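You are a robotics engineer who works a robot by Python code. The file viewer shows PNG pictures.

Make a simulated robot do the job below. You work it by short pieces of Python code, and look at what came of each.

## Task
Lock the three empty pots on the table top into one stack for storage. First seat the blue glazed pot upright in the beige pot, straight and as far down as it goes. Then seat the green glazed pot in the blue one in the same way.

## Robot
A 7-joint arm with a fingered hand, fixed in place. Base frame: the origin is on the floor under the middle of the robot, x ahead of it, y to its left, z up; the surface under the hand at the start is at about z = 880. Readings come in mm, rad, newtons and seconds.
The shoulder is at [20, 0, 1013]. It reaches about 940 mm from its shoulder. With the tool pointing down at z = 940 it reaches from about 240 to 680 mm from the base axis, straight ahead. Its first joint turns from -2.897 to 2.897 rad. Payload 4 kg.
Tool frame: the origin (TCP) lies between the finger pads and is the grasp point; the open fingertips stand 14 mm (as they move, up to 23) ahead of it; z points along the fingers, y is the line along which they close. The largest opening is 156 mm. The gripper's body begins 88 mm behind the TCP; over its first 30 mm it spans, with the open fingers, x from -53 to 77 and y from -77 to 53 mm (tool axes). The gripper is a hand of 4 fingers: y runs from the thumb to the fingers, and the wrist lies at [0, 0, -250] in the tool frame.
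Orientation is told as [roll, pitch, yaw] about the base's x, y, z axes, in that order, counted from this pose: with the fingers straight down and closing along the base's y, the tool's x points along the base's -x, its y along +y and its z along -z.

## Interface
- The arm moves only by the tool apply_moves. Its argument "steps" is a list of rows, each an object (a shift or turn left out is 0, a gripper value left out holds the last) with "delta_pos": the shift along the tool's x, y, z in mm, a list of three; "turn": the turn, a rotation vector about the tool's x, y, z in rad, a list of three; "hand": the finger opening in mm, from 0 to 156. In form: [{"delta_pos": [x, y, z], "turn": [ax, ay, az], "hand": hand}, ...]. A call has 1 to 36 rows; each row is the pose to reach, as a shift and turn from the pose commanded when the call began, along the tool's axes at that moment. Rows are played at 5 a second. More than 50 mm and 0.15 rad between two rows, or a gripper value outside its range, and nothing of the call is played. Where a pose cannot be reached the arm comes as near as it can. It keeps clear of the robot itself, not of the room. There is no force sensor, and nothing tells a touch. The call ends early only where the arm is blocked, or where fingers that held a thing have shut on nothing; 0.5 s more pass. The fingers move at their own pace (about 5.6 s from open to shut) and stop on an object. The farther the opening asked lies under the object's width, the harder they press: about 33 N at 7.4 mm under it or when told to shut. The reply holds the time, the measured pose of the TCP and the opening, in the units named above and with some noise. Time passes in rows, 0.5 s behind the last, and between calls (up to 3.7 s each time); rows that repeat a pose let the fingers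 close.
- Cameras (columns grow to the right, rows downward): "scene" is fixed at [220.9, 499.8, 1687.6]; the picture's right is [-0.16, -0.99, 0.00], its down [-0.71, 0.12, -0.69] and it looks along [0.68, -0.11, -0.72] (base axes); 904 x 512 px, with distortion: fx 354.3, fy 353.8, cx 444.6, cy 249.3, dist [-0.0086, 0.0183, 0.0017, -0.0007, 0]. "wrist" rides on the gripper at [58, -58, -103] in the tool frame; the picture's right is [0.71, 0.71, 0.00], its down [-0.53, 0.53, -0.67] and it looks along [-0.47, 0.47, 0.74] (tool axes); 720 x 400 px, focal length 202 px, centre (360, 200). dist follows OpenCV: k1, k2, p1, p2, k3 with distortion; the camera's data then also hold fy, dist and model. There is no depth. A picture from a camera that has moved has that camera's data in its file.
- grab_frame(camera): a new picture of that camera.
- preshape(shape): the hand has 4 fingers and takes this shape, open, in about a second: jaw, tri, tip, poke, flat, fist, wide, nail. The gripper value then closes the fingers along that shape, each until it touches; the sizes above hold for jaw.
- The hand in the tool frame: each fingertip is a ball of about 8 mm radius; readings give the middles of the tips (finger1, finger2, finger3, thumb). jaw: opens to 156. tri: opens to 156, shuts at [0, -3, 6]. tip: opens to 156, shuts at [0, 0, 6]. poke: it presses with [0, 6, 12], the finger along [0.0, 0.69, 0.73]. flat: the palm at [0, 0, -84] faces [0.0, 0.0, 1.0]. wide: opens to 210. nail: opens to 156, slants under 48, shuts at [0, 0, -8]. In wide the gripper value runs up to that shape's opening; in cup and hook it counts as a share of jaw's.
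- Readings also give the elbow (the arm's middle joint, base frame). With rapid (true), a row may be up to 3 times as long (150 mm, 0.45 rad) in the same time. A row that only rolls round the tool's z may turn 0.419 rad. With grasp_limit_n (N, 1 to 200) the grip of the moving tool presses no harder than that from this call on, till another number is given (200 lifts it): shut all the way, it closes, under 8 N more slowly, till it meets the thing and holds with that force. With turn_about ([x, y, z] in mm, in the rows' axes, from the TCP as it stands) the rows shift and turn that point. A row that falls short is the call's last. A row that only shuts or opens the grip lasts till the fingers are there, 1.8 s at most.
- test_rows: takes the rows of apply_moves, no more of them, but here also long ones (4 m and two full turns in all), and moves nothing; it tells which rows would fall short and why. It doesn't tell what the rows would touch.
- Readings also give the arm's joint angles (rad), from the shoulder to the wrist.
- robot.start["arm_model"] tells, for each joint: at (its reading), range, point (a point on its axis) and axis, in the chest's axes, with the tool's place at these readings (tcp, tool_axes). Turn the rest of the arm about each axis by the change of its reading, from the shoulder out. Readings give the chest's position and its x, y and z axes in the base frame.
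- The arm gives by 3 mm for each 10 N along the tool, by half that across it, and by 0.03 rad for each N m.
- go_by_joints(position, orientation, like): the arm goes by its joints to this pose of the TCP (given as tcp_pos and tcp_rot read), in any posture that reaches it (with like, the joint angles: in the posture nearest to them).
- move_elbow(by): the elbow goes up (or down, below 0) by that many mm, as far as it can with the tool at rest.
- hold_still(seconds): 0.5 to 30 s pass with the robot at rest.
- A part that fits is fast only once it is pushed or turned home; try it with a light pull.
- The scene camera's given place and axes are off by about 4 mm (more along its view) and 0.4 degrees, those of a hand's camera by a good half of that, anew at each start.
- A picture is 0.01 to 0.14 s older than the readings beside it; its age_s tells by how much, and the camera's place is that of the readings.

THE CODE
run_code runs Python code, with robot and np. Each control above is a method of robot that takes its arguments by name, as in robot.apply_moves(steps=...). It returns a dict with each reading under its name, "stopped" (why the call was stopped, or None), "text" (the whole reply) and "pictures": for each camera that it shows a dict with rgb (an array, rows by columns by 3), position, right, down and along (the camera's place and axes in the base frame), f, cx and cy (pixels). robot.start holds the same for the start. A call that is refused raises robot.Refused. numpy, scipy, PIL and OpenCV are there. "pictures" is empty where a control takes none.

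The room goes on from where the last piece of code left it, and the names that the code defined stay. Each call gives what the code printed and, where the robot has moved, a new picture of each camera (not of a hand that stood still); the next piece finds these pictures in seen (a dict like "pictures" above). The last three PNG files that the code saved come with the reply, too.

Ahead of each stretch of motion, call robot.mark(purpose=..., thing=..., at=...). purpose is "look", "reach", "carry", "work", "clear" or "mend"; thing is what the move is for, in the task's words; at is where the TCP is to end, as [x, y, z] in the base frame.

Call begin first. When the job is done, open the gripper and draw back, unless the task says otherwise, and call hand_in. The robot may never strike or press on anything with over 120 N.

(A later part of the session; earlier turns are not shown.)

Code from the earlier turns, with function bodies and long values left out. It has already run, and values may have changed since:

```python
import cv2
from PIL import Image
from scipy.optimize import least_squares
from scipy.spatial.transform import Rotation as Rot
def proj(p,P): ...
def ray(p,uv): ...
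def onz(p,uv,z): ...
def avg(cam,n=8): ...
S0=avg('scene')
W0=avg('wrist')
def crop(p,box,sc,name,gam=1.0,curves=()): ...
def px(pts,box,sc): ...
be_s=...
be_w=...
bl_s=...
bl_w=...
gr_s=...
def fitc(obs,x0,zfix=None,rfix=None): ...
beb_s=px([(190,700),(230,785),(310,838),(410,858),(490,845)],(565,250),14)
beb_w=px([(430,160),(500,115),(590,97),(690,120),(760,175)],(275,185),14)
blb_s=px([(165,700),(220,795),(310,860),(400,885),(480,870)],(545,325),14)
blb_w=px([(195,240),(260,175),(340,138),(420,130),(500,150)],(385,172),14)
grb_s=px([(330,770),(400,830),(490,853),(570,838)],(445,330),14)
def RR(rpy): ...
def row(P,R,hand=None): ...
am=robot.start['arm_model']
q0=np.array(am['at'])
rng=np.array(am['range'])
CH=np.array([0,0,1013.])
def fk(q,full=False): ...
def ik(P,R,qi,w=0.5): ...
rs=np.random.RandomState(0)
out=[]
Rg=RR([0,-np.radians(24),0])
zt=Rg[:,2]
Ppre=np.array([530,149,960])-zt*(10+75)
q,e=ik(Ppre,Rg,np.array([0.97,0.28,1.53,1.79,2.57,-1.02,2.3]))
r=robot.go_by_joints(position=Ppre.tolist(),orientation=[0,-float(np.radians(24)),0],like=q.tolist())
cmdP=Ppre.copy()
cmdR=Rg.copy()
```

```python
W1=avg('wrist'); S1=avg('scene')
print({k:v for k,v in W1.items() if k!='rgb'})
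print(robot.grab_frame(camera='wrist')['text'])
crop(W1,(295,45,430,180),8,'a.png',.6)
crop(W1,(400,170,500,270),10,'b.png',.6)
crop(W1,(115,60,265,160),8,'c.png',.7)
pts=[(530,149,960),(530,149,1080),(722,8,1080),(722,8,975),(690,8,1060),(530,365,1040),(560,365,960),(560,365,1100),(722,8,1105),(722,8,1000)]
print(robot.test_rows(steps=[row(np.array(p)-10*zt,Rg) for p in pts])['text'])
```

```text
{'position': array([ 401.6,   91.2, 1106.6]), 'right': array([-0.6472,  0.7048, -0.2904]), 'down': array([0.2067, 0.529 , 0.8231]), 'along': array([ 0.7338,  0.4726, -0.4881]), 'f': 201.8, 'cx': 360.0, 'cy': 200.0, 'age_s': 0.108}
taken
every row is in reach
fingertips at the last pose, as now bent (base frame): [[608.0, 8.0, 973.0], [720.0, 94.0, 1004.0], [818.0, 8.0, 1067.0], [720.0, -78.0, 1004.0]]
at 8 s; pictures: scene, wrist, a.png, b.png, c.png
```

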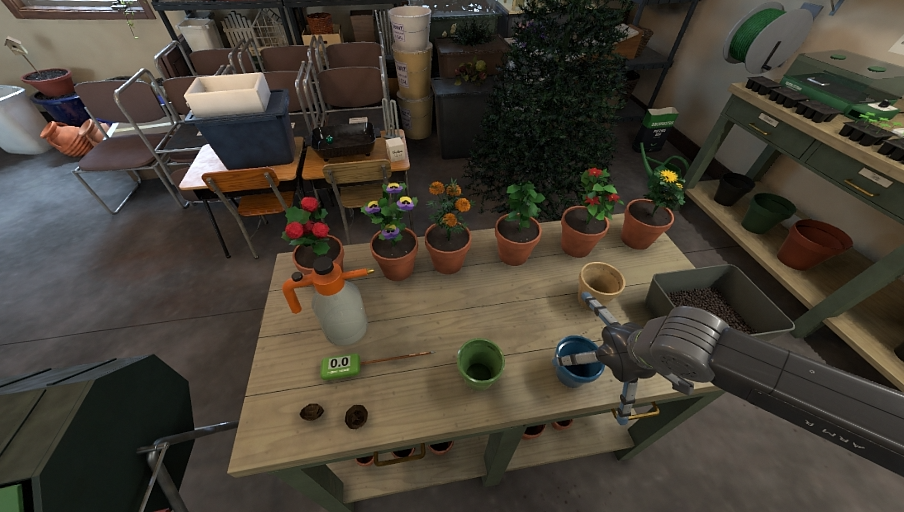

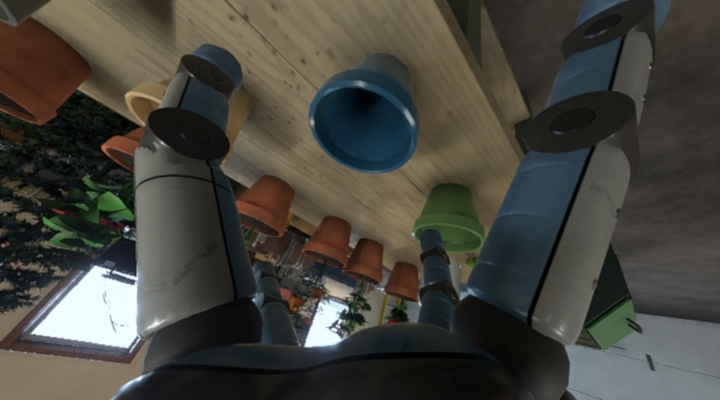

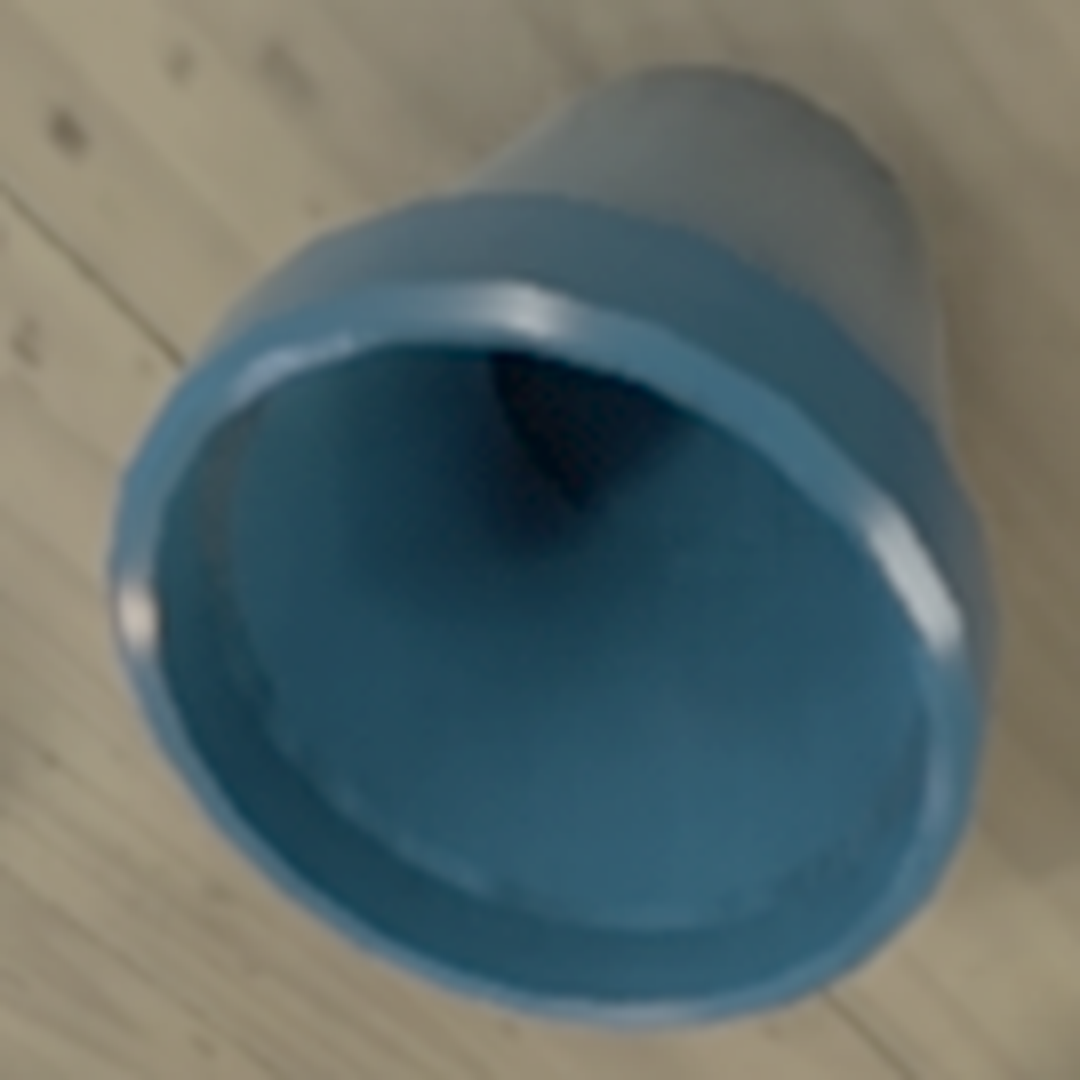

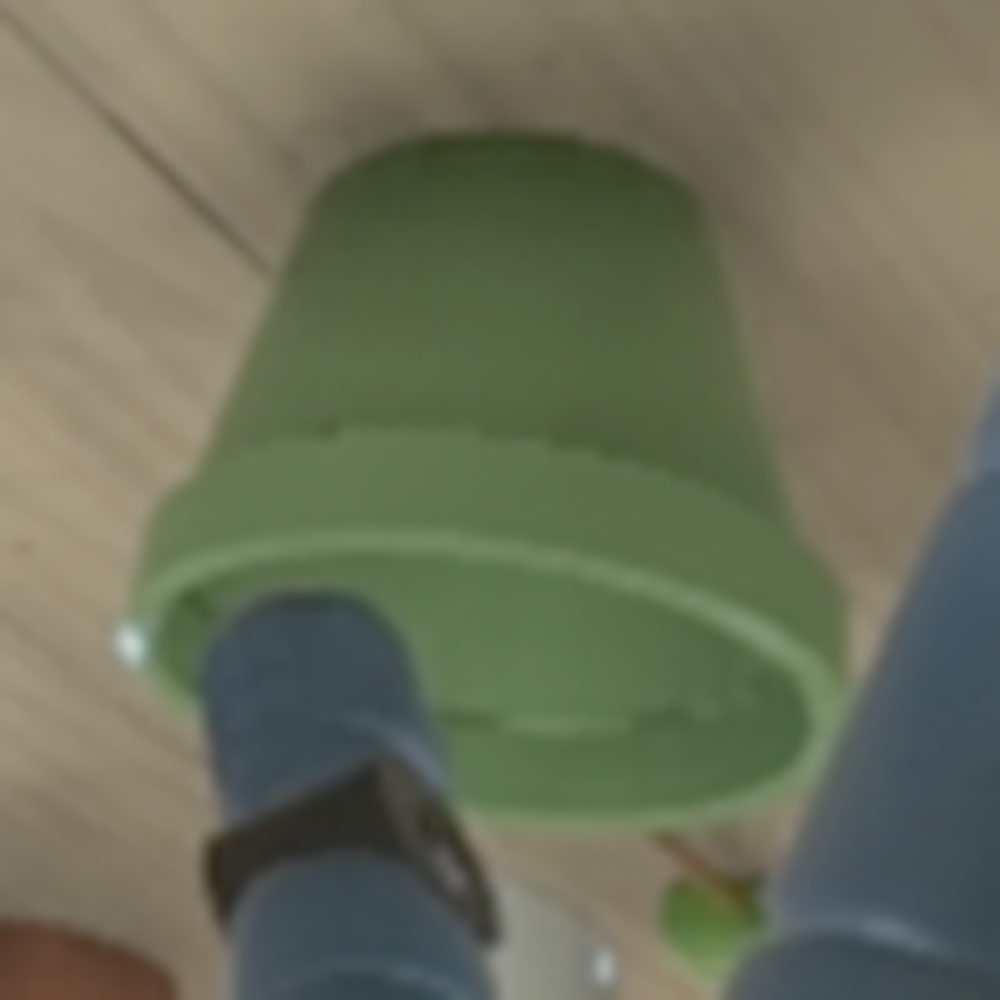

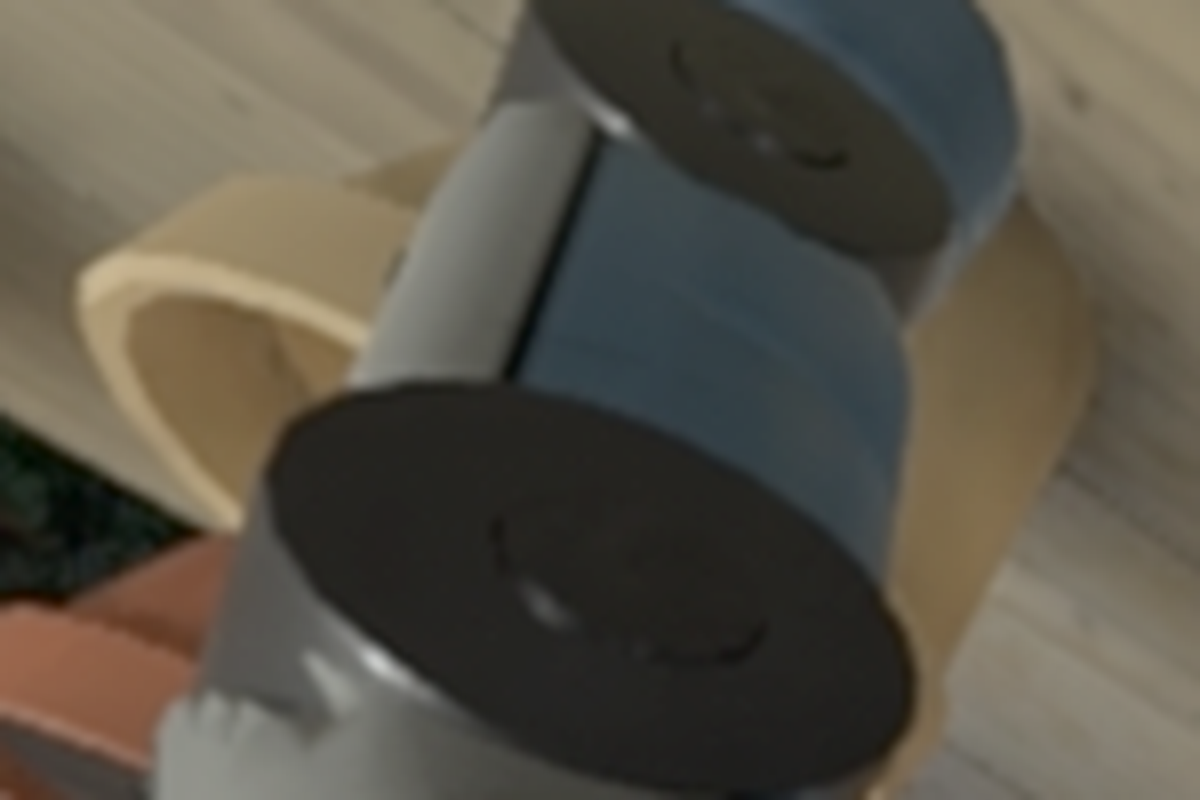

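```python
b=(295,45)
bl1_out=px([(500,280),(380,286),(270,322),(185,375),(125,475),(108,570),(125,670),(200,805),(320,920),(480,1003),(650,1030),(800,1000),(920,915),(972,790),(965,640),(895,505),(790,402),(660,327)],b,8)
bl1_in=px([(490,347),(380,346),(290,378),(205,440),(162,540),(158,650),(225,800),(340,905),(490,980),(640,1002),(790,972),(890,890),(927,780),(920,650),(850,535),(700,415),(600,368)],b,8)
bl1_col=px([(310,243),(410,203),(520,192),(620,208),(720,242),(830,318),(910,405),(975,520)],b,8)
bl1_base=px([(630,73),(700,63),(780,85),(850,130),(900,190)],b,8)
b=(400,170)
gr1=px([(140,640),(170,590),(260,555),(400,540),(550,557),(680,595),(780,650),(825,710),(790,775),(690,812),(570,822),(470,812)],b,10)
gr1_col=px([(170,495),(250,447),(400,428),(550,443),(680,478),(790,540)],b,10)
gr1_base=px([(330,180),(400,143),(500,130),(600,143),(680,180)],b,10)
be1=px([(360,333),(280,298),(190,275),(120,275),(100,310),(125,390),(180,465),(230,515)],(115,60),8)
be0_col=px([(230,425),(340,365),(470,345),(600,362),(720,410),(810,485)],(275,185),14)
bl0_col=px([(250,420),(360,350),(480,318),(600,320),(690,355)],(385,172),14)
views={'S0':(S0,'s'),'W0':(W0,'w'),'W1':(W1,'w')}
obs=[('S0','be','mid',be_s),('W0','be','mid',be_w),('W1','be','mid',be1),('S0','be','base',beb_s),('W0','be','base',beb_w),('W0','be','col',be0_col),
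('S0','bl','mid',bl_s),('W0','bl','mid',bl_w),('W1','bl','out',bl1_out),('W1','bl','in',bl1_in),('W1','bl','col',bl1_col),('W0','bl','col',bl0_col),('W1','bl','base',bl1_base),('S0','bl','base',blb_s),('W0','bl','base',blb_w),
('S0','gr','mid',gr_s),('S0','gr','base',grb_s),('W1','gr','mid',gr1),('W1','gr','col',gr1_col),('W1','gr','base',gr1_base)]
def adj(p,d,e=np.zeros(6)):
    M=np.c_[p['right'],p['down'],p['along']]
    q=dict(p); q['position']=p['position']+M@(d[:3]+e[:3])
    M=M@Rot.from_rotvec(d[3:]+e[3:]).as_matrix(); q['right'],q['down'],q['along']=M.T
    return q
def circ(v,kind,tz):
    x,y,z,r,w,ch,rb=v
    return {'mid':(z,r-w/2),'out':(z,r),'in':(z,r-w),'col':(z-ch,r),'base':(tz,rb)}[kind]
def cres(p,uv,c,z,r):
    Q=onz(p,uv,z); d=Q[:,:2]-c; n=np.linalg.norm(d,axis=1); u=d/n[:,None]
    A=np.c_[c+u*r,np.full(len(n),z)]; T=A+np.c_[-u[:,1],u[:,0],0*n]*.1
    a=proj(p,A); t=proj(p,T)-a; t/=np.linalg.norm(t,axis=1,keepdims=True)
    e=uv-a; return e[:,0]*t[:,1]-e[:,1]*t[:,0]
def bundle(verbose=True):
    global dS,dW,pots,TZ
    wv=[k for k in views if views[k][1]=='w']
    x0=np.r_[np.zeros(12),880,[722,8,978,55,5,19,34],[530,149,968,51,5,18,31],[560,365,968,51,5,18,31],np.zeros(6*len(wv))]
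    def res(x):
        P={'be':x[13:20],'bl':x[20:27],'gr':x[27:34]}
        V={k:(adj(p,x[:6]) if t=='s' else adj(p,x[6:12],x[34+6*wv.index(k):40+6*wv.index(k)])) for k,(p,t) in views.items()}
        o=[]
        for v,n,k,uv in obs:
            z,r=circ(P[n],k,x[12]); o.append(cres(V[v],uv,P[n][:2],z,r)/0.4)
        o+=[x[:3]/[4,4,6],x[3:6]/.007,x[6:9]/2.3,x[9:12]/.004,[(x[12]-880)/4],[(P[n][4]-P['bl'][4])/.5 for n in('be','gr')],x[34:]/np.tile([.4,.4,.4,.0015,.0015,.0015],len(wv))]
        return np.concatenate(o)
    s=least_squares(res,x0,x_scale='jac',loss='soft_l1'); x=s.x; sd=np.sqrt(np.diag(np.linalg.inv(s.jac.T@s.jac)))
    dS,dW,TZ=x[:6],x[6:12],x[12]; pots={'be':x[13:20],'bl':x[20:27],'gr':x[27:34]}
    np.set_printoptions(suppress=True,precision=3)
    print('rms',s.fun.std(),'dS',dS,'dW',dW,'table',TZ)
    for i,n in enumerate(pots): print(n,pots[n].round(1),sd[13+7*i:20+7*i].round(1))
bundle()
```

```text
rms 0.7088519429595533 dS [-0.597  0.834 -5.51  -0.002  0.001  0.007] dW [-1.565  0.566  0.733  0.    -0.     0.002] table 879.998528810213
be [718.6   7.5 981.   55.2   5.4  18.8  35.1] [2.2 2.7 2.  0.4 0.5 0.8 0.8]
bl [529.5 149.7 965.8  51.8   5.4  15.6  33.7] [2.1 2.5 1.9 0.3 0.2 0.4 0.6]
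gr [559.8 366.4 965.6  51.7   5.3  16.3  33.4] [2.2 2.7 2.  0.4 0.5 0.5 1. ]
at 8 s; pictures: none, as the robot has not moved
```

```python
def play(Ps,Rs=None,hands=None,**kw):
    global cmdP,cmdR,last
    n=len(Ps); Rs=Rs or [cmdR]*n; hands=hands if hands is not None else [None]*n
    r=robot.apply_moves(steps=[row(P,R,h) for P,R,h in zip(Ps,Rs,hands)],**kw)
    print(r['text']); last=r
    if r['stopped']: print('STOPPED',r['stopped'])
    cmdP=np.array(Ps[-1],float); cmdR=Rs[-1]
    print('cmd',cmdP.round(1)); print('tips base',tips(r).round(1).tolist())
    return r
def tips(r): return np.array(r['tcp_pos'])+np.array(r['fingertips'])@RR(r['tcp_rot']).T
def ease(n): t=np.arange(1,n+1)/n; return t*t*(3-2*t)
def line(P,n): return [cmdP+(np.array(P)-cmdP)*s for s in ease(n)]
G=np.array([529.5,149.7,960]); P=G-12*zt
robot.mark(purpose='reach',thing='blue glazed pot',at=P.round().tolist())
r=play(line(P,8),hands=np.linspace(150,120,8))
```

```text
time_s: 10.3
tcp_pos: [525.8, 149.7, 969.8]
tcp_rot: [-0.003, -0.42, 0.004]
grip_width: 118.5
shape: tip
fingertips: [[112.5, 0.3, -8.8], [-0.1, 66.9, 6.5], [-112.5, 0.0, -8.4], [-0.2, -68.0, 6.7]]
joint angles: [0.723, 0.405, 1.279, 1.878, 2.372, -0.878, 2.456]
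elbow: [146.8, -62.2, 1307.7]
joints allow a turn about the tool's z of: [0.698, -5.76]
chest position: [0.1, 1.1, 1013.1]
chest axes: [[1.0, 0.0, 0.0], [0.0, 1.0, 0.0], [0.0, 0.0, 1.0]]
cmd [524.6 149.7 971. ]
tips base [[419.5, 149.6, 932.0], [528.4, 216.6, 963.7], [625.1, 150.1, 1023.3], [528.9, 81.7, 964.0]]
at 10 s; pictures: scene, wrist
```

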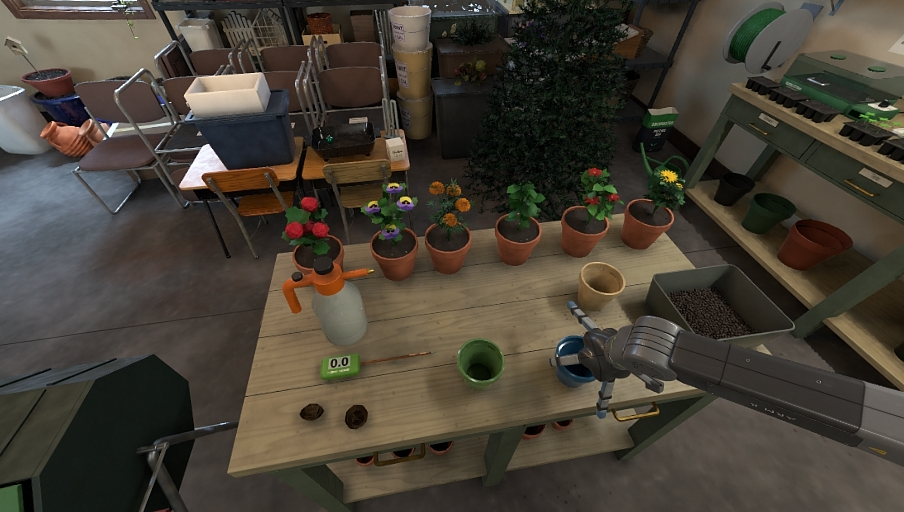

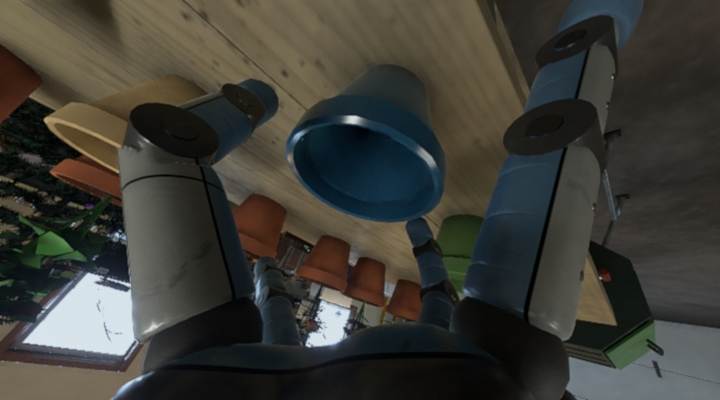

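```python
W2=avg('wrist')
def ring(c,z,r,n=120): a=np.linspace(0,2*np.pi,n); return np.c_[c[0]+r*np.cos(a),c[1]+r*np.sin(a),np.full(n,z)]
def over(p,n,d): 
    q=adj(p,d); return [proj(q,ring(pots[n][:2],*circ(pots[n],k,TZ))) for k in('out','in','col','base')]
print(proj(adj(W2,dW),tips(r)))
crop(W2,(220,55,460,255),5,'a.png',.6,over(W2,'bl',dW)+[proj(adj(W2,dW),tips(r))])
crop(W2,(275,55,455,235),6,'b.png',.6)
crop(W2,(35,65,215,185),6,'c.png',.7)
```

```text
[[588.712  22.391]
 [418.635 226.058]
 [271.336 263.855]
 [268.056 104.691]]
at 10 s; pictures: a.png, b.png, c.png
```

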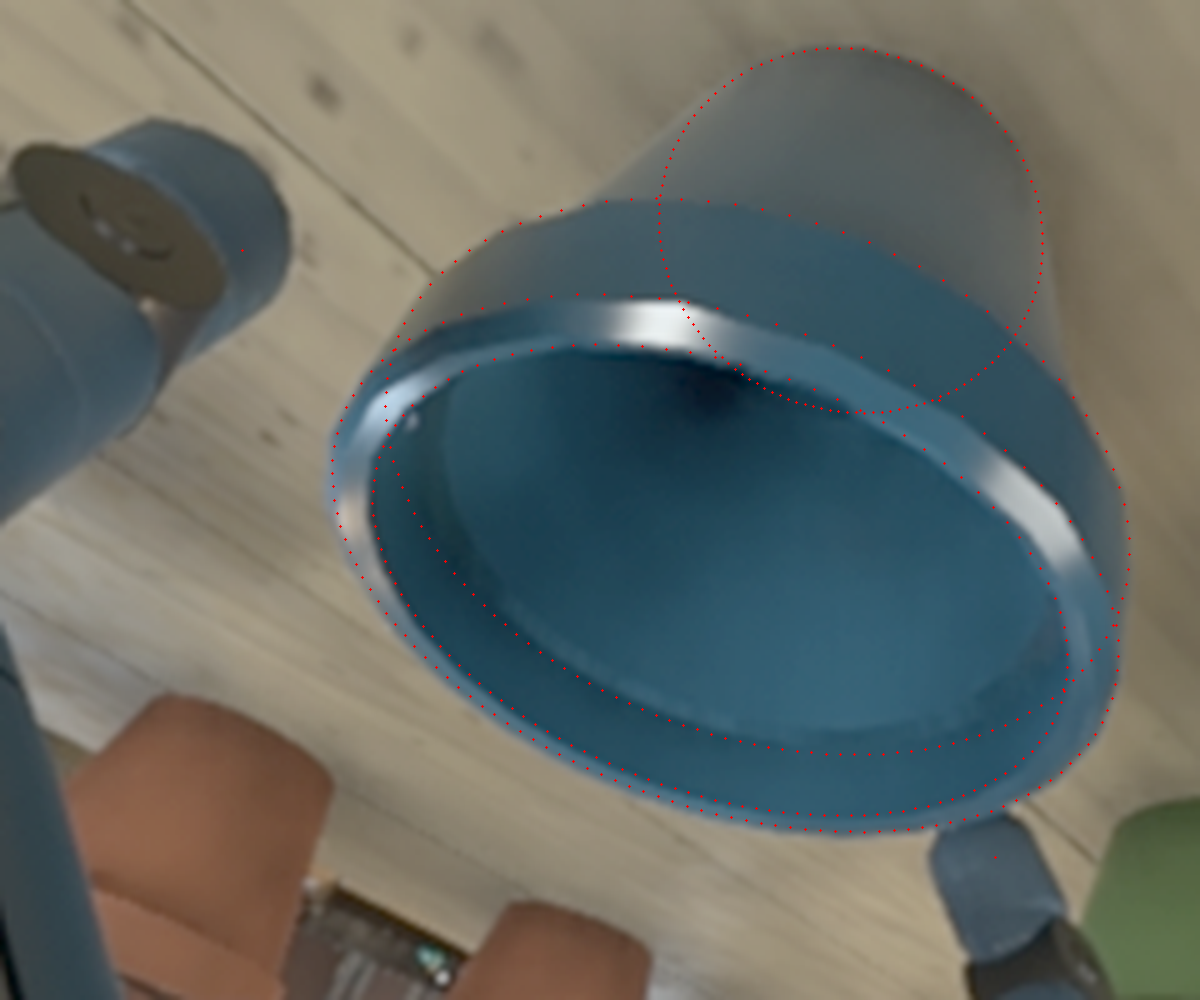

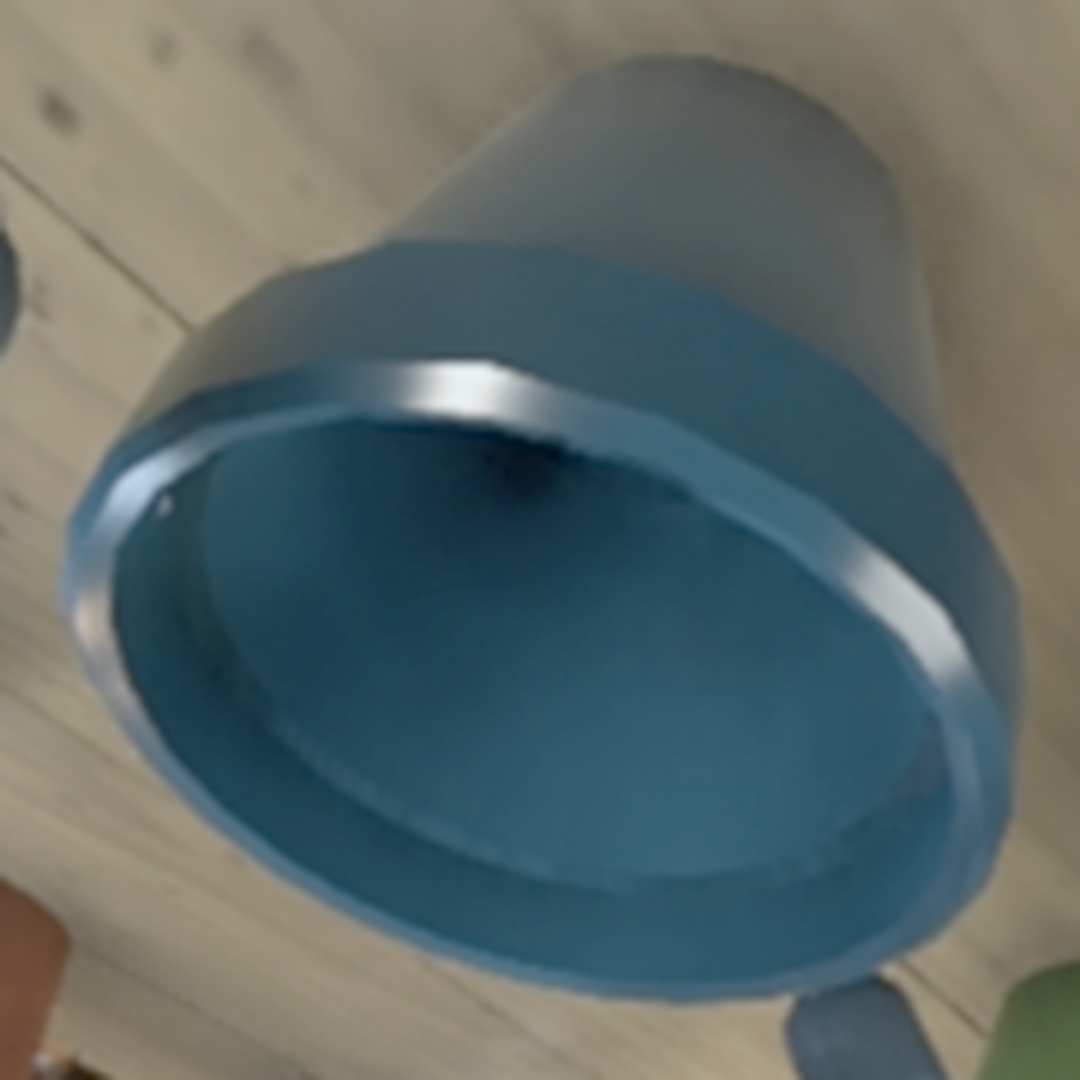

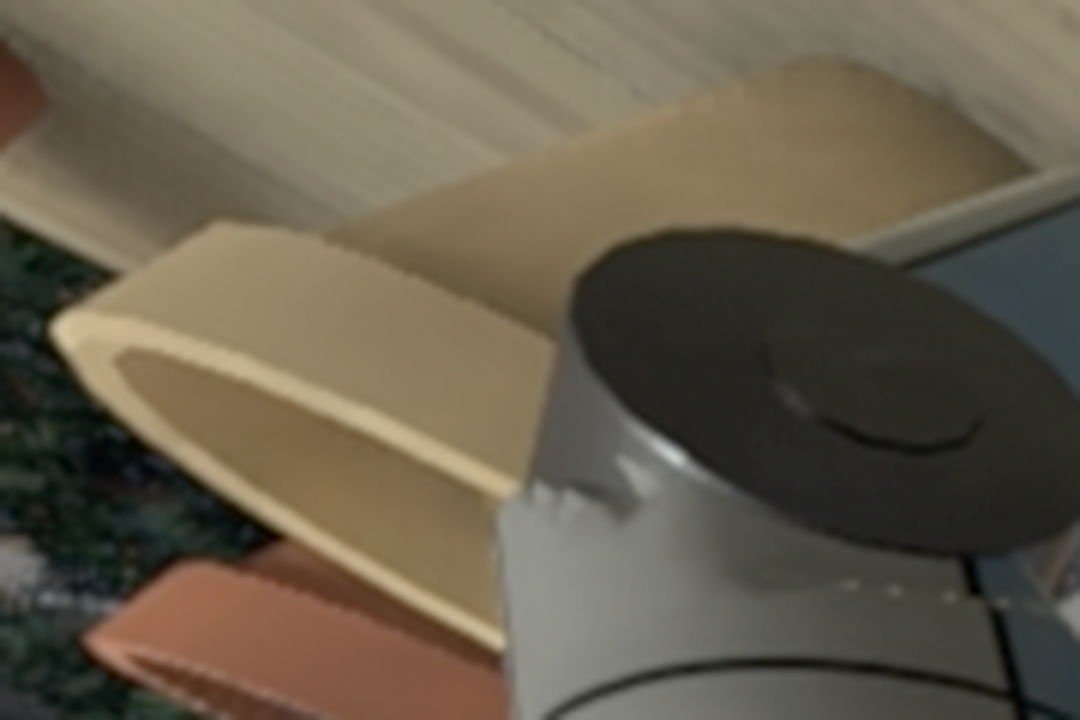

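```python
def two(p,b1,b2,sc,name):
    a=(255*(p['rgb']/255.)**.6).astype(np.uint8)
    A=Image.fromarray(a).crop(b1);B=Image.fromarray(a).crop(b2).transpose(Image.FLIP_LEFT_RIGHT)
    A=A.resize((A.width*sc,A.height*sc),Image.LANCZOS);B=B.resize(A.size,Image.LANCZOS)
    Image.fromarray(np.hstack([np.array(A),np.array(B)])).save(name)
two(W0,(140,35,250,170),(470,35,580,170),6,'a.png')
two(W0,(255,220,315,310),(405,220,465,310),10,'b.png')
from scipy.ndimage import gaussian_gradient_magnitude as ggm, shift as ndshift
def edge(a): return np.sqrt(sum(ggm((a[...,c]/255.)**.6,.8)**2 for c in range(3)))
E=edge(W0['rgb']); F=E[:,::-1]
for bx in [(178,42,245,95),(148,105,232,160),(270,227,300,262),(258,275,300,305),(135,290,260,345)]:
    x0,y0,x1,y1=bx; A=E[y0:y1,x0:x1]; best=[]
    for dx in np.arange(-12,12,.25):
        for dy in np.arange(-4,4,.25):
            B=cv2.getRectSubPix(F.astype(np.float32),(x1-x0,y1-y0),((x0+x1-1)/2+dx,(y0+y1-1)/2+dy))
            best.append((np.corrcoef(A.ravel(),B.ravel())[0,1],dx,dy))
    print(bx,max(best))
print(proj(W0,tips(robot.start)))
```

```text
(178, 42, 245, 95) (np.float64(0.605917353378166), np.float64(6.5), np.float64(0.75))
(148, 105, 232, 160) (np.float64(0.5825523425116144), np.float64(4.5), np.float64(-1.0))
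(270, 227, 300, 262) (np.float64(0.5516503590157186), np.float64(2.0), np.float64(-0.25))
(258, 275, 300, 305) (np.float64(0.48317498348487176), np.float64(2.25), np.float64(0.0))
(135, 290, 260, 345) (np.float64(0.3817170738733379), np.float64(11.75), np.float64(-1.0))
[[488.021  80.369]
 [428.859 239.017]
 [290.036 239.384]
 [230.801  80.033]]
at 10 s; pictures: a.png, b.png
```

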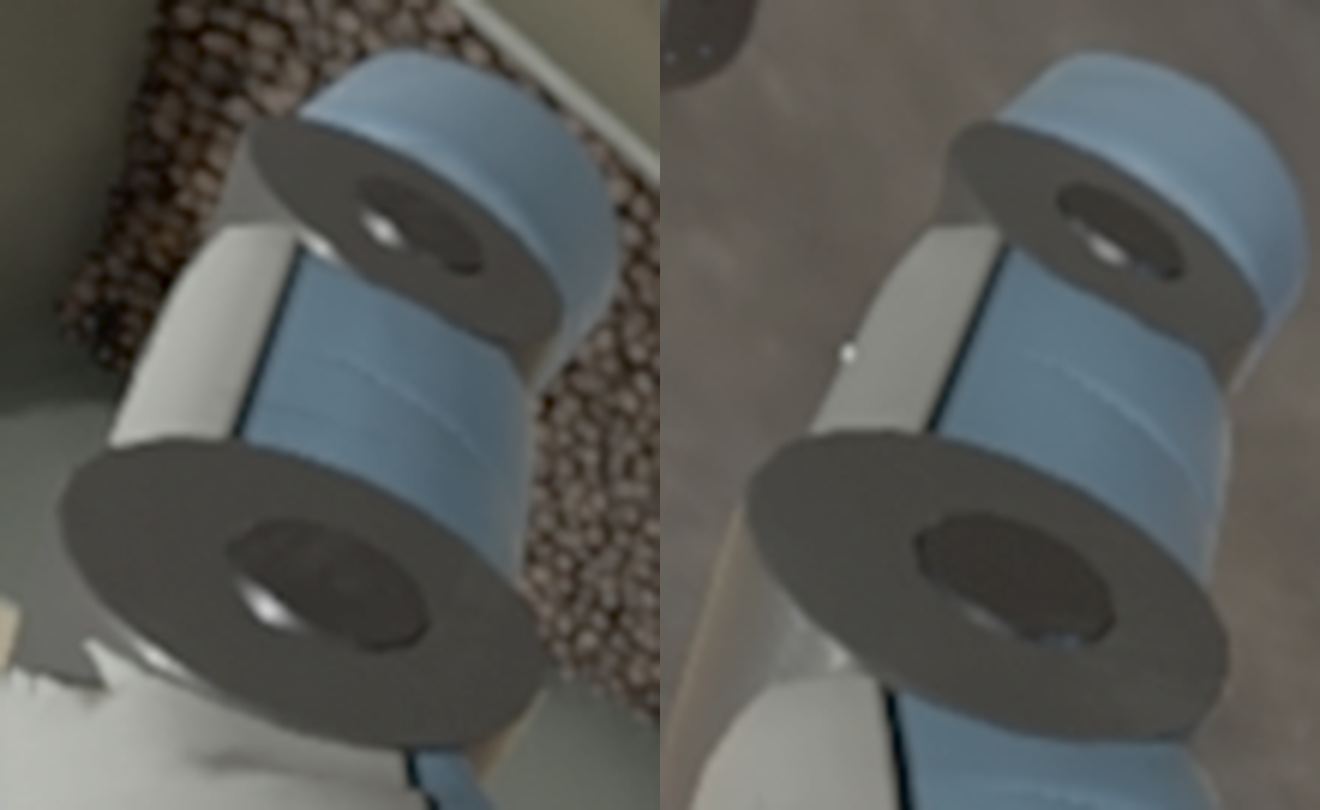

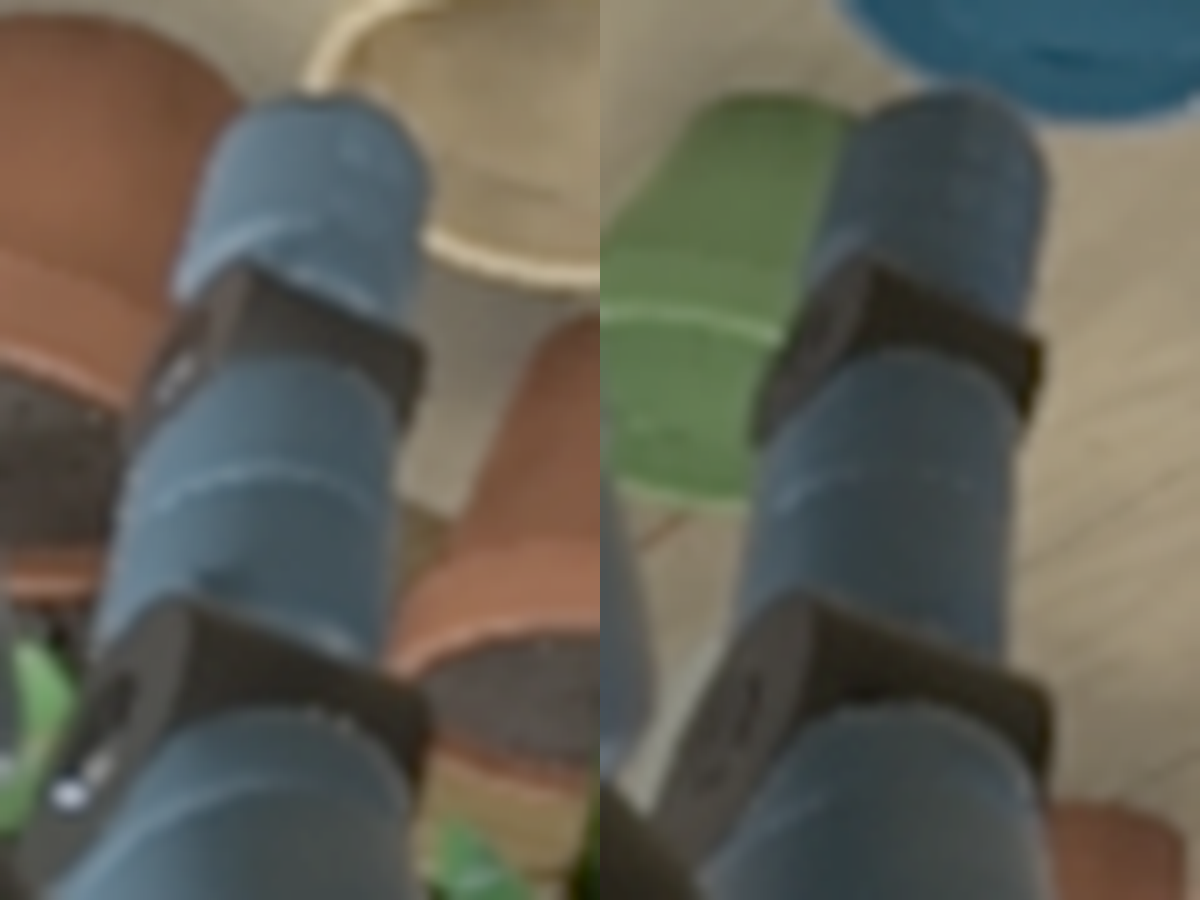

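```python
b=(275,55)
views['W2']=(W2,'w')
obs+=[('W2','bl','out',px([(490,360),(340,362),(210,392),(120,452),(68,530),(72,640),(125,750),(260,880),(450,965),(680,1000),(860,970),(985,880),(1000,740),(940,605),(820,500),(660,420)],b,6)),
('W2','bl','in',px([(480,420),(350,416),(230,447),(145,505),(112,590),(135,710),(260,855),(450,948),(680,982),(850,948),(945,850),(940,720),(850,590),(700,497)],b,6)),
('W2','bl','col',px([(270,283),(400,240),(540,243),(690,285),(830,362),(945,460),(1015,585)],b,6)),
('W2','bl','base',px([(590,76),(680,55),(760,72),(840,122),(890,180)],b,6)),
('W2','be','mid',px([(500,485),(400,435),(280,378),(170,338),(95,335),(125,420),(240,497),(370,575),(490,638)],(35,65),6)),
('W2','be','col',px([(225,221),(320,236),(430,283),(545,340)],(35,65),6)),
('W2','be','base',px([(820,57),(890,75),(960,115),(1020,160)],(35,65),6))]
def bundle():
    global dS,dW,pots,TZ,EV
    wv=[k for k in views if views[k][1]=='w']
    x0=np.r_[np.zeros(12),880,[722,8,978,55,5,19,34],[530,149,968,51,5,18,31],[560,365,968,51,5,18,31],np.zeros(6*len(wv))]
    def res(x):
        P={'be':x[13:20],'bl':x[20:27],'gr':x[27:34]}
        V={k:(adj(p,x[:6]) if t=='s' else adj(p,x[6:12],x[34+6*wv.index(k):40+6*wv.index(k)])) for k,(p,t) in views.items()}
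        o=[]
        for v,n,k,uv in obs:
            z,r=circ(P[n],k,x[12]); o.append(cres(V[v],uv,P[n][:2],z,r)/0.5)
        o+=[x[:3]/[4,4,6],x[3:6]/.007,(x[6:9]-[.8,0,0])/[.3,1.5,1.5],x[9:12]/[.004,.002,.003],[(x[12]-880)/3],[(P[n][4]-P['bl'][4])/.5 for n in('be','gr')],x[34:]/np.tile([.4,.4,.4,.0015,.0015,.0015],len(wv))]
        return np.concatenate(o)
    s=least_squares(res,x0,x_scale='jac'); x=s.x; sd=np.sqrt(np.diag(np.linalg.inv(s.jac.T@s.jac)))
    dS,dW,TZ=x[:6],x[6:12],x[12]; pots={'be':x[13:20],'bl':x[20:27],'gr':x[27:34]}
    print('rms',s.fun.std(),'dS',dS,'dW',dW,'table',TZ)
    for i,n in enumerate(pots): print(n,pots[n].round(1),sd[13+7*i:20+7*i].round(1))
bundle()
```

```text
rms 0.819457745756569 dS [ 1.143  0.784 -4.106 -0.005  0.     0.009] dW [0.781 0.65  0.196 0.005 0.002 0.006] table 879.2185578914582
be [714.8   8.5 979.7  54.6   5.1  19.6  35.8] [1.3 1.3 1.3 0.4 0.5 0.3 0.7]
bl [526.  150.7 966.2  51.3   5.1  15.9  33.2] [1.1 1.1 1.2 0.2 0.1 0.2 0.4]
gr [556.8 366.4 965.5  51.3   5.   16.3  32.7] [1.3 1.4 1.3 0.4 0.5 0.5 0.8]
at 10 s; pictures: none, as the robot has not moved
```

```python
P=cmdP+[-1.6,1.1,-4.5]
robot.mark(purpose='reach',thing='blue glazed pot',at=P.round().tolist())
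r=play(line(P,2)+[P,P],hands=[116,111,92,92])
```

```text
time_s: 13.6
tcp_pos: [523.2, 151.1, 966.8]
tcp_rot: [-0.003, -0.42, 0.004]
grip_width: 91.3
shape: tip
fingertips: [[109.9, 0.7, -7.8], [0.3, 54.8, 5.6], [-110.2, -0.4, -7.9], [0.7, -52.9, 5.9]]
joint angles: [0.717, 0.403, 1.274, 1.888, 2.367, -0.867, 2.464]
elbow: [147.1, -63.4, 1306.4]
joints allow a turn about the tool's z of: [0.698, -5.76]
chest position: [0.1, 1.1, 1013.1]
chest axes: [[1.0, 0.0, 0.0], [0.0, 1.0, 0.0], [0.0, 0.0, 1.0]]
cmd [523.  150.8 966.5]
tips base [[419.7, 151.4, 929.1], [525.1, 205.9, 961.4], [620.6, 151.1, 1018.9], [525.1, 98.2, 961.3]]
at 14 s; pictures: scene, wrist
```

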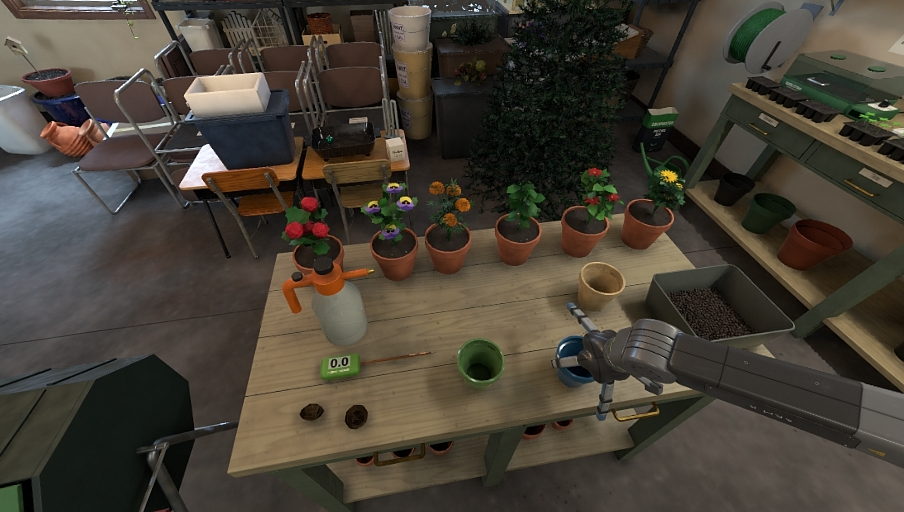

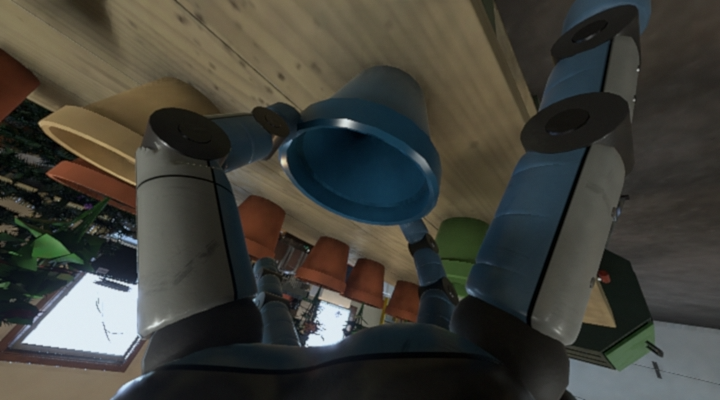

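```python
W3=avg('wrist'); S3=avg('scene')
crop(W3,(220,55,460,255),5,'a.png',.6,over(W3,'bl',dW)+[proj(adj(W3,dW),tips(r))])
crop(W3,(235,85,335,175),11,'b.png',.5)
crop(S3,(535,320,625,400),12,'c.png',.6,[proj(adj(S3,dS),tips(r))])
```

```text
at 14 s; pictures: a.png, b.png, c.png
```

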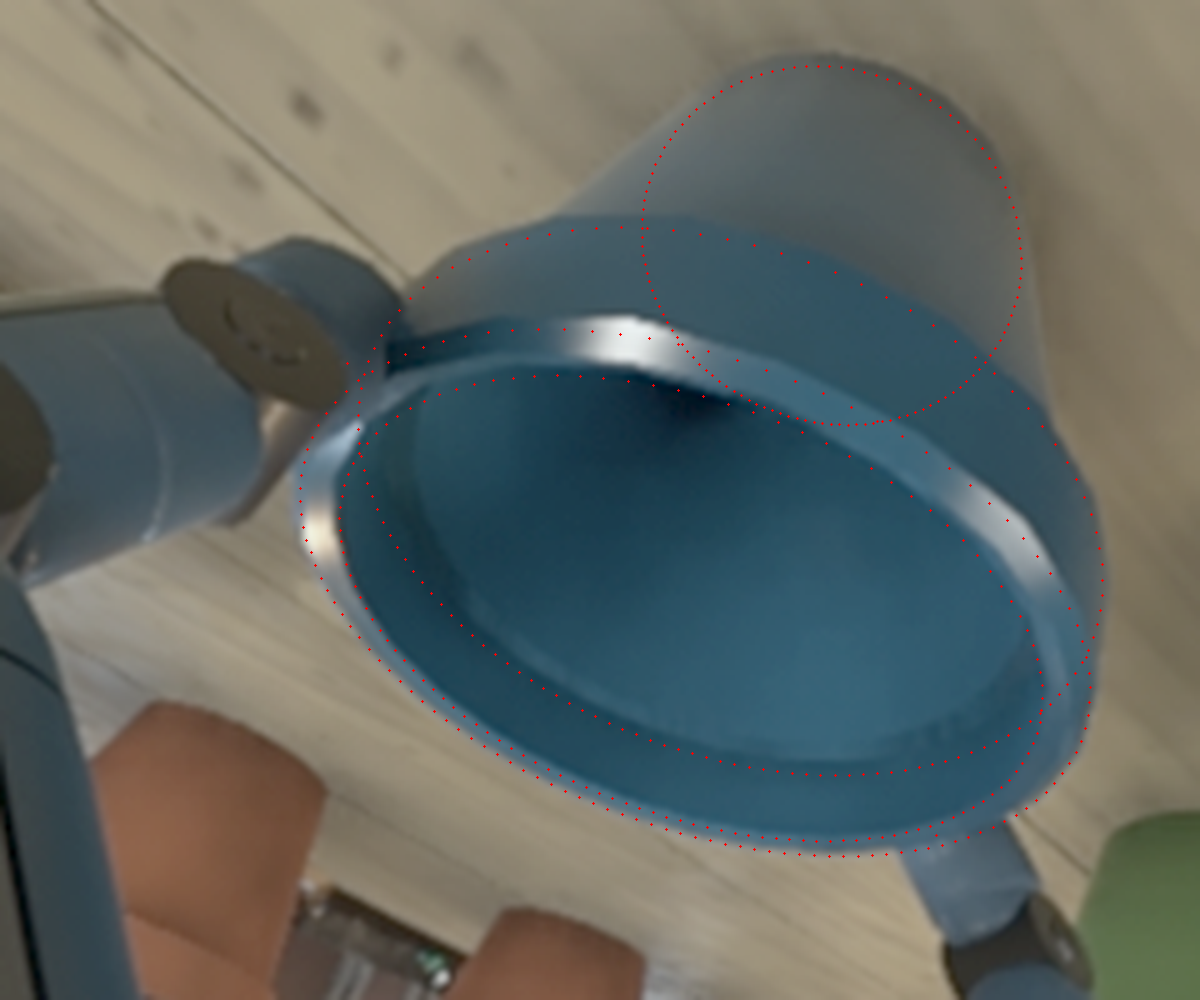

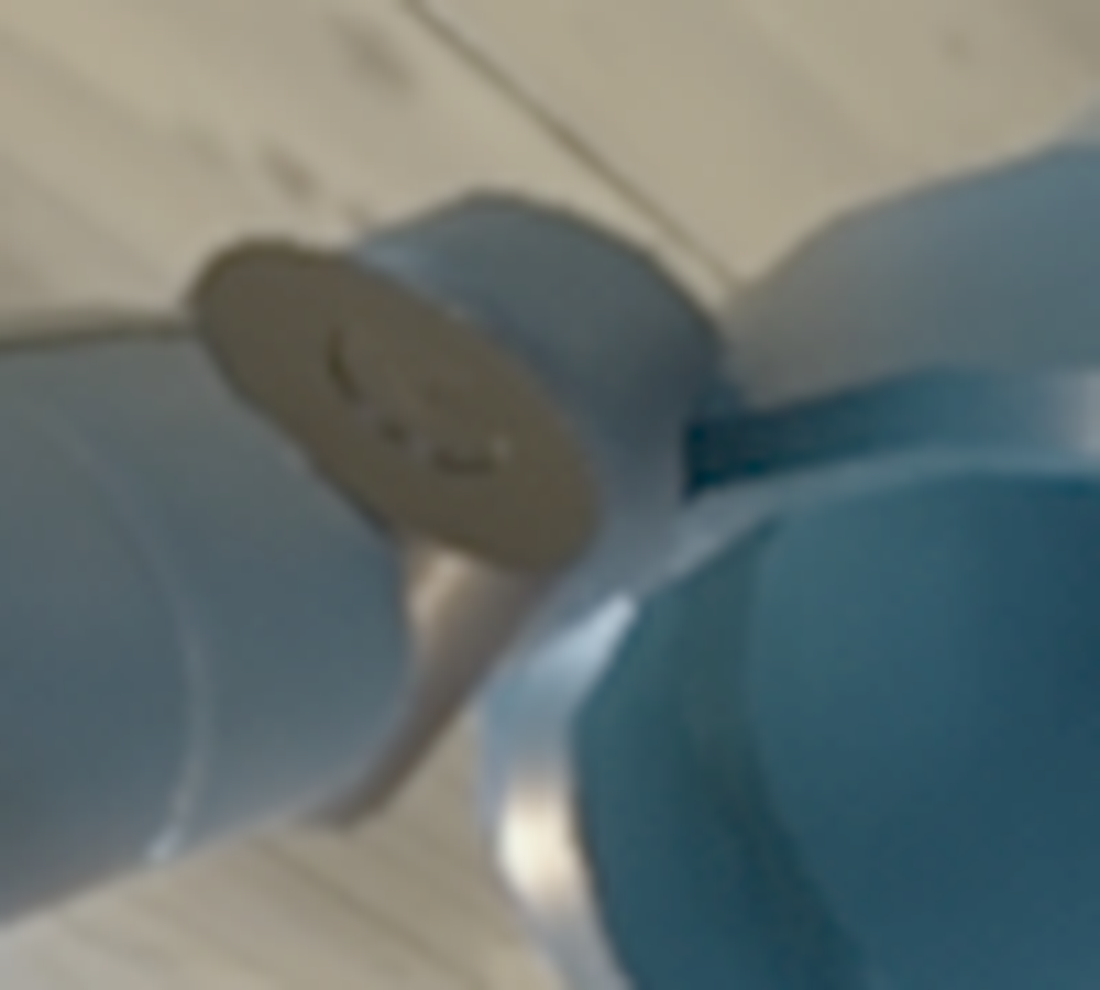

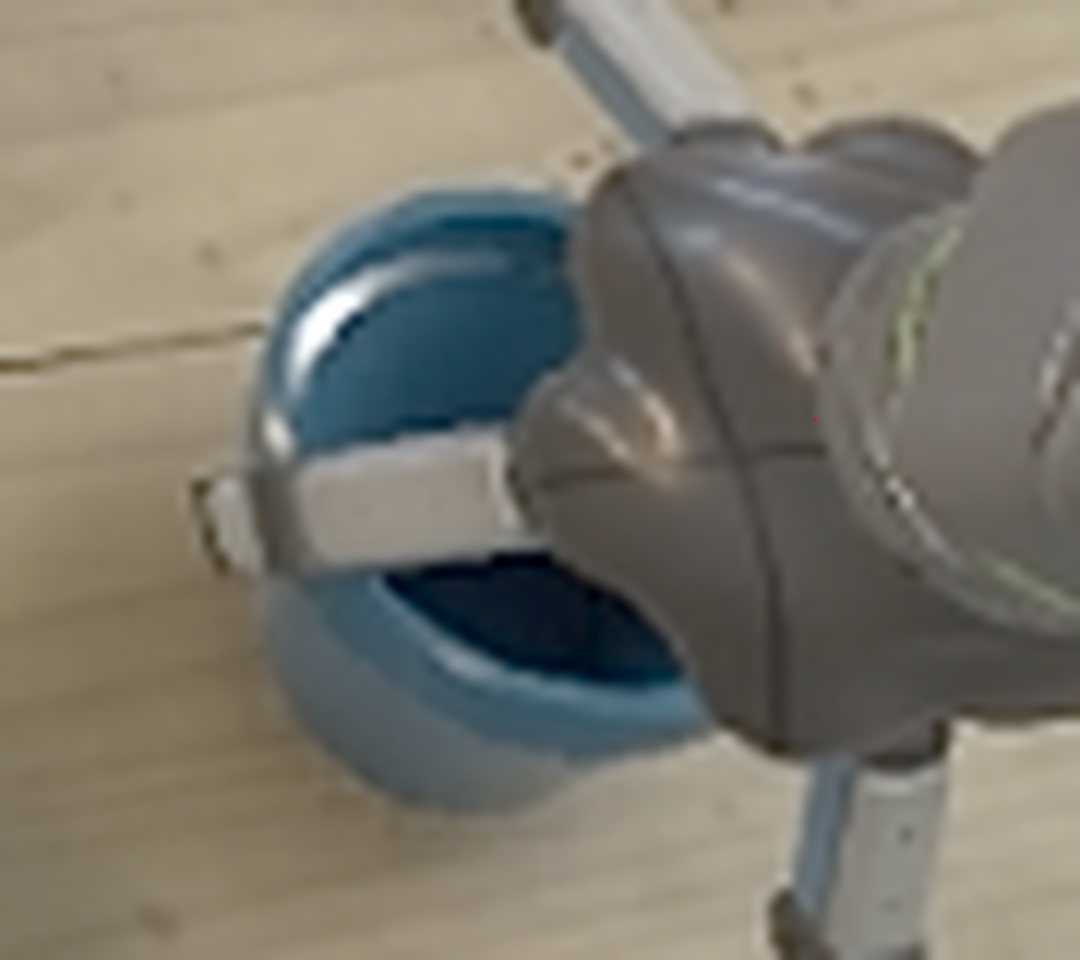

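```python
r=play([cmdP],hands=[80],grasp_limit_n=25)
```

```text
time_s: 14.4
tcp_pos: [523.1, 151.0, 966.7]
tcp_rot: [-0.003, -0.42, 0.004]
grip_width: 90.1
shape: tip
fingertips: [[97.4, 0.0, 2.2], [0.2, 53.8, 5.9], [-97.4, 0.2, 0.6], [0.8, -51.7, 6.0]]
joint angles: [0.717, 0.403, 1.272, 1.888, 2.367, -0.867, 2.466]
elbow: [147.1, -63.4, 1306.4]
joints allow a turn about the tool's z of: [0.698, -5.76]
chest position: [0.1, 1.1, 1013.1]
chest axes: [[1.0, 0.0, 0.0], [0.0, 1.0, 0.0], [0.0, 0.0, 1.0]]
cmd [523.  150.8 966.5]
tips base [[435.1, 150.6, 925.0], [525.2, 204.8, 961.1], [612.3, 151.6, 1005.9], [525.0, 99.3, 961.0]]
at 14 s; pictures: scene, wrist
```

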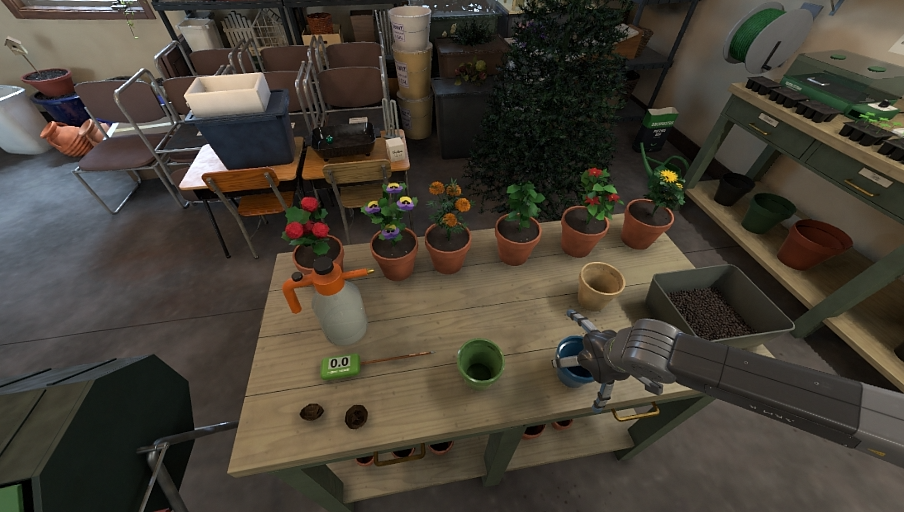

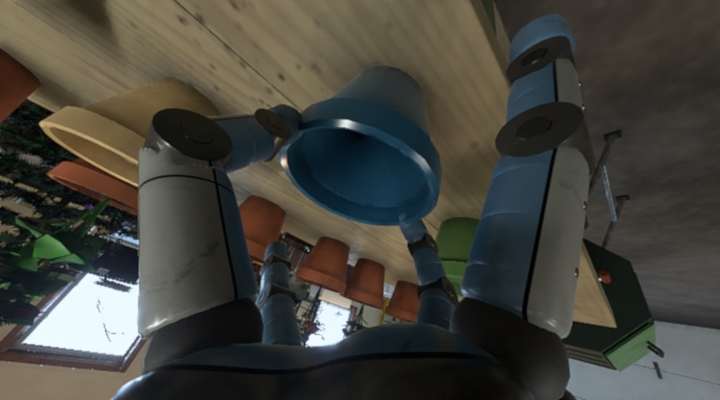

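```python
W4=avg('wrist')
robot.mark(purpose='carry',thing='blue glazed pot',at=[713,8,1000])
r=play(line(cmdP+[0,0,30],5))
W5=avg('wrist')
crop(W4,(265,55,445,235),6,'a.png',.6)
crop(W5,(265,55,445,235),6,'b.png',.6)
```

```text
time_s: 15.9
tcp_pos: [521.8, 149.8, 996.9]
tcp_rot: [-0.003, -0.42, 0.004]
grip_width: 105.3
shape: tip
fingertips: [[113.2, -0.9, -11.5], [0.2, 48.2, 5.7], [-111.9, -0.3, -8.9], [-0.1, -46.7, 6.0]]
joint angles: [0.77, 0.372, 1.333, 1.843, 2.431, -0.925, 2.405]
elbow: [135.4, -59.8, 1313.9]
joints allow a turn about the tool's z of: [0.698, -5.76]
chest position: [0.1, 1.1, 1013.1]
chest axes: [[1.0, 0.0, 0.0], [0.0, 1.0, 0.0], [0.0, 0.0, 1.0]]
stopped in row 5: the held thing left the tool; the commanded pose is now the measured one
STOPPED stopped in row 5: the held thing left the tool; the commanded pose is now the measured one
cmd [523.  150.8 996.5]
tips base [[413.8, 148.5, 961.2], [523.8, 198.0, 991.5], [620.3, 149.9, 1050.7], [524.5, 103.1, 991.6]]
at 16 s; pictures: scene, wrist, a.png, b.png
```

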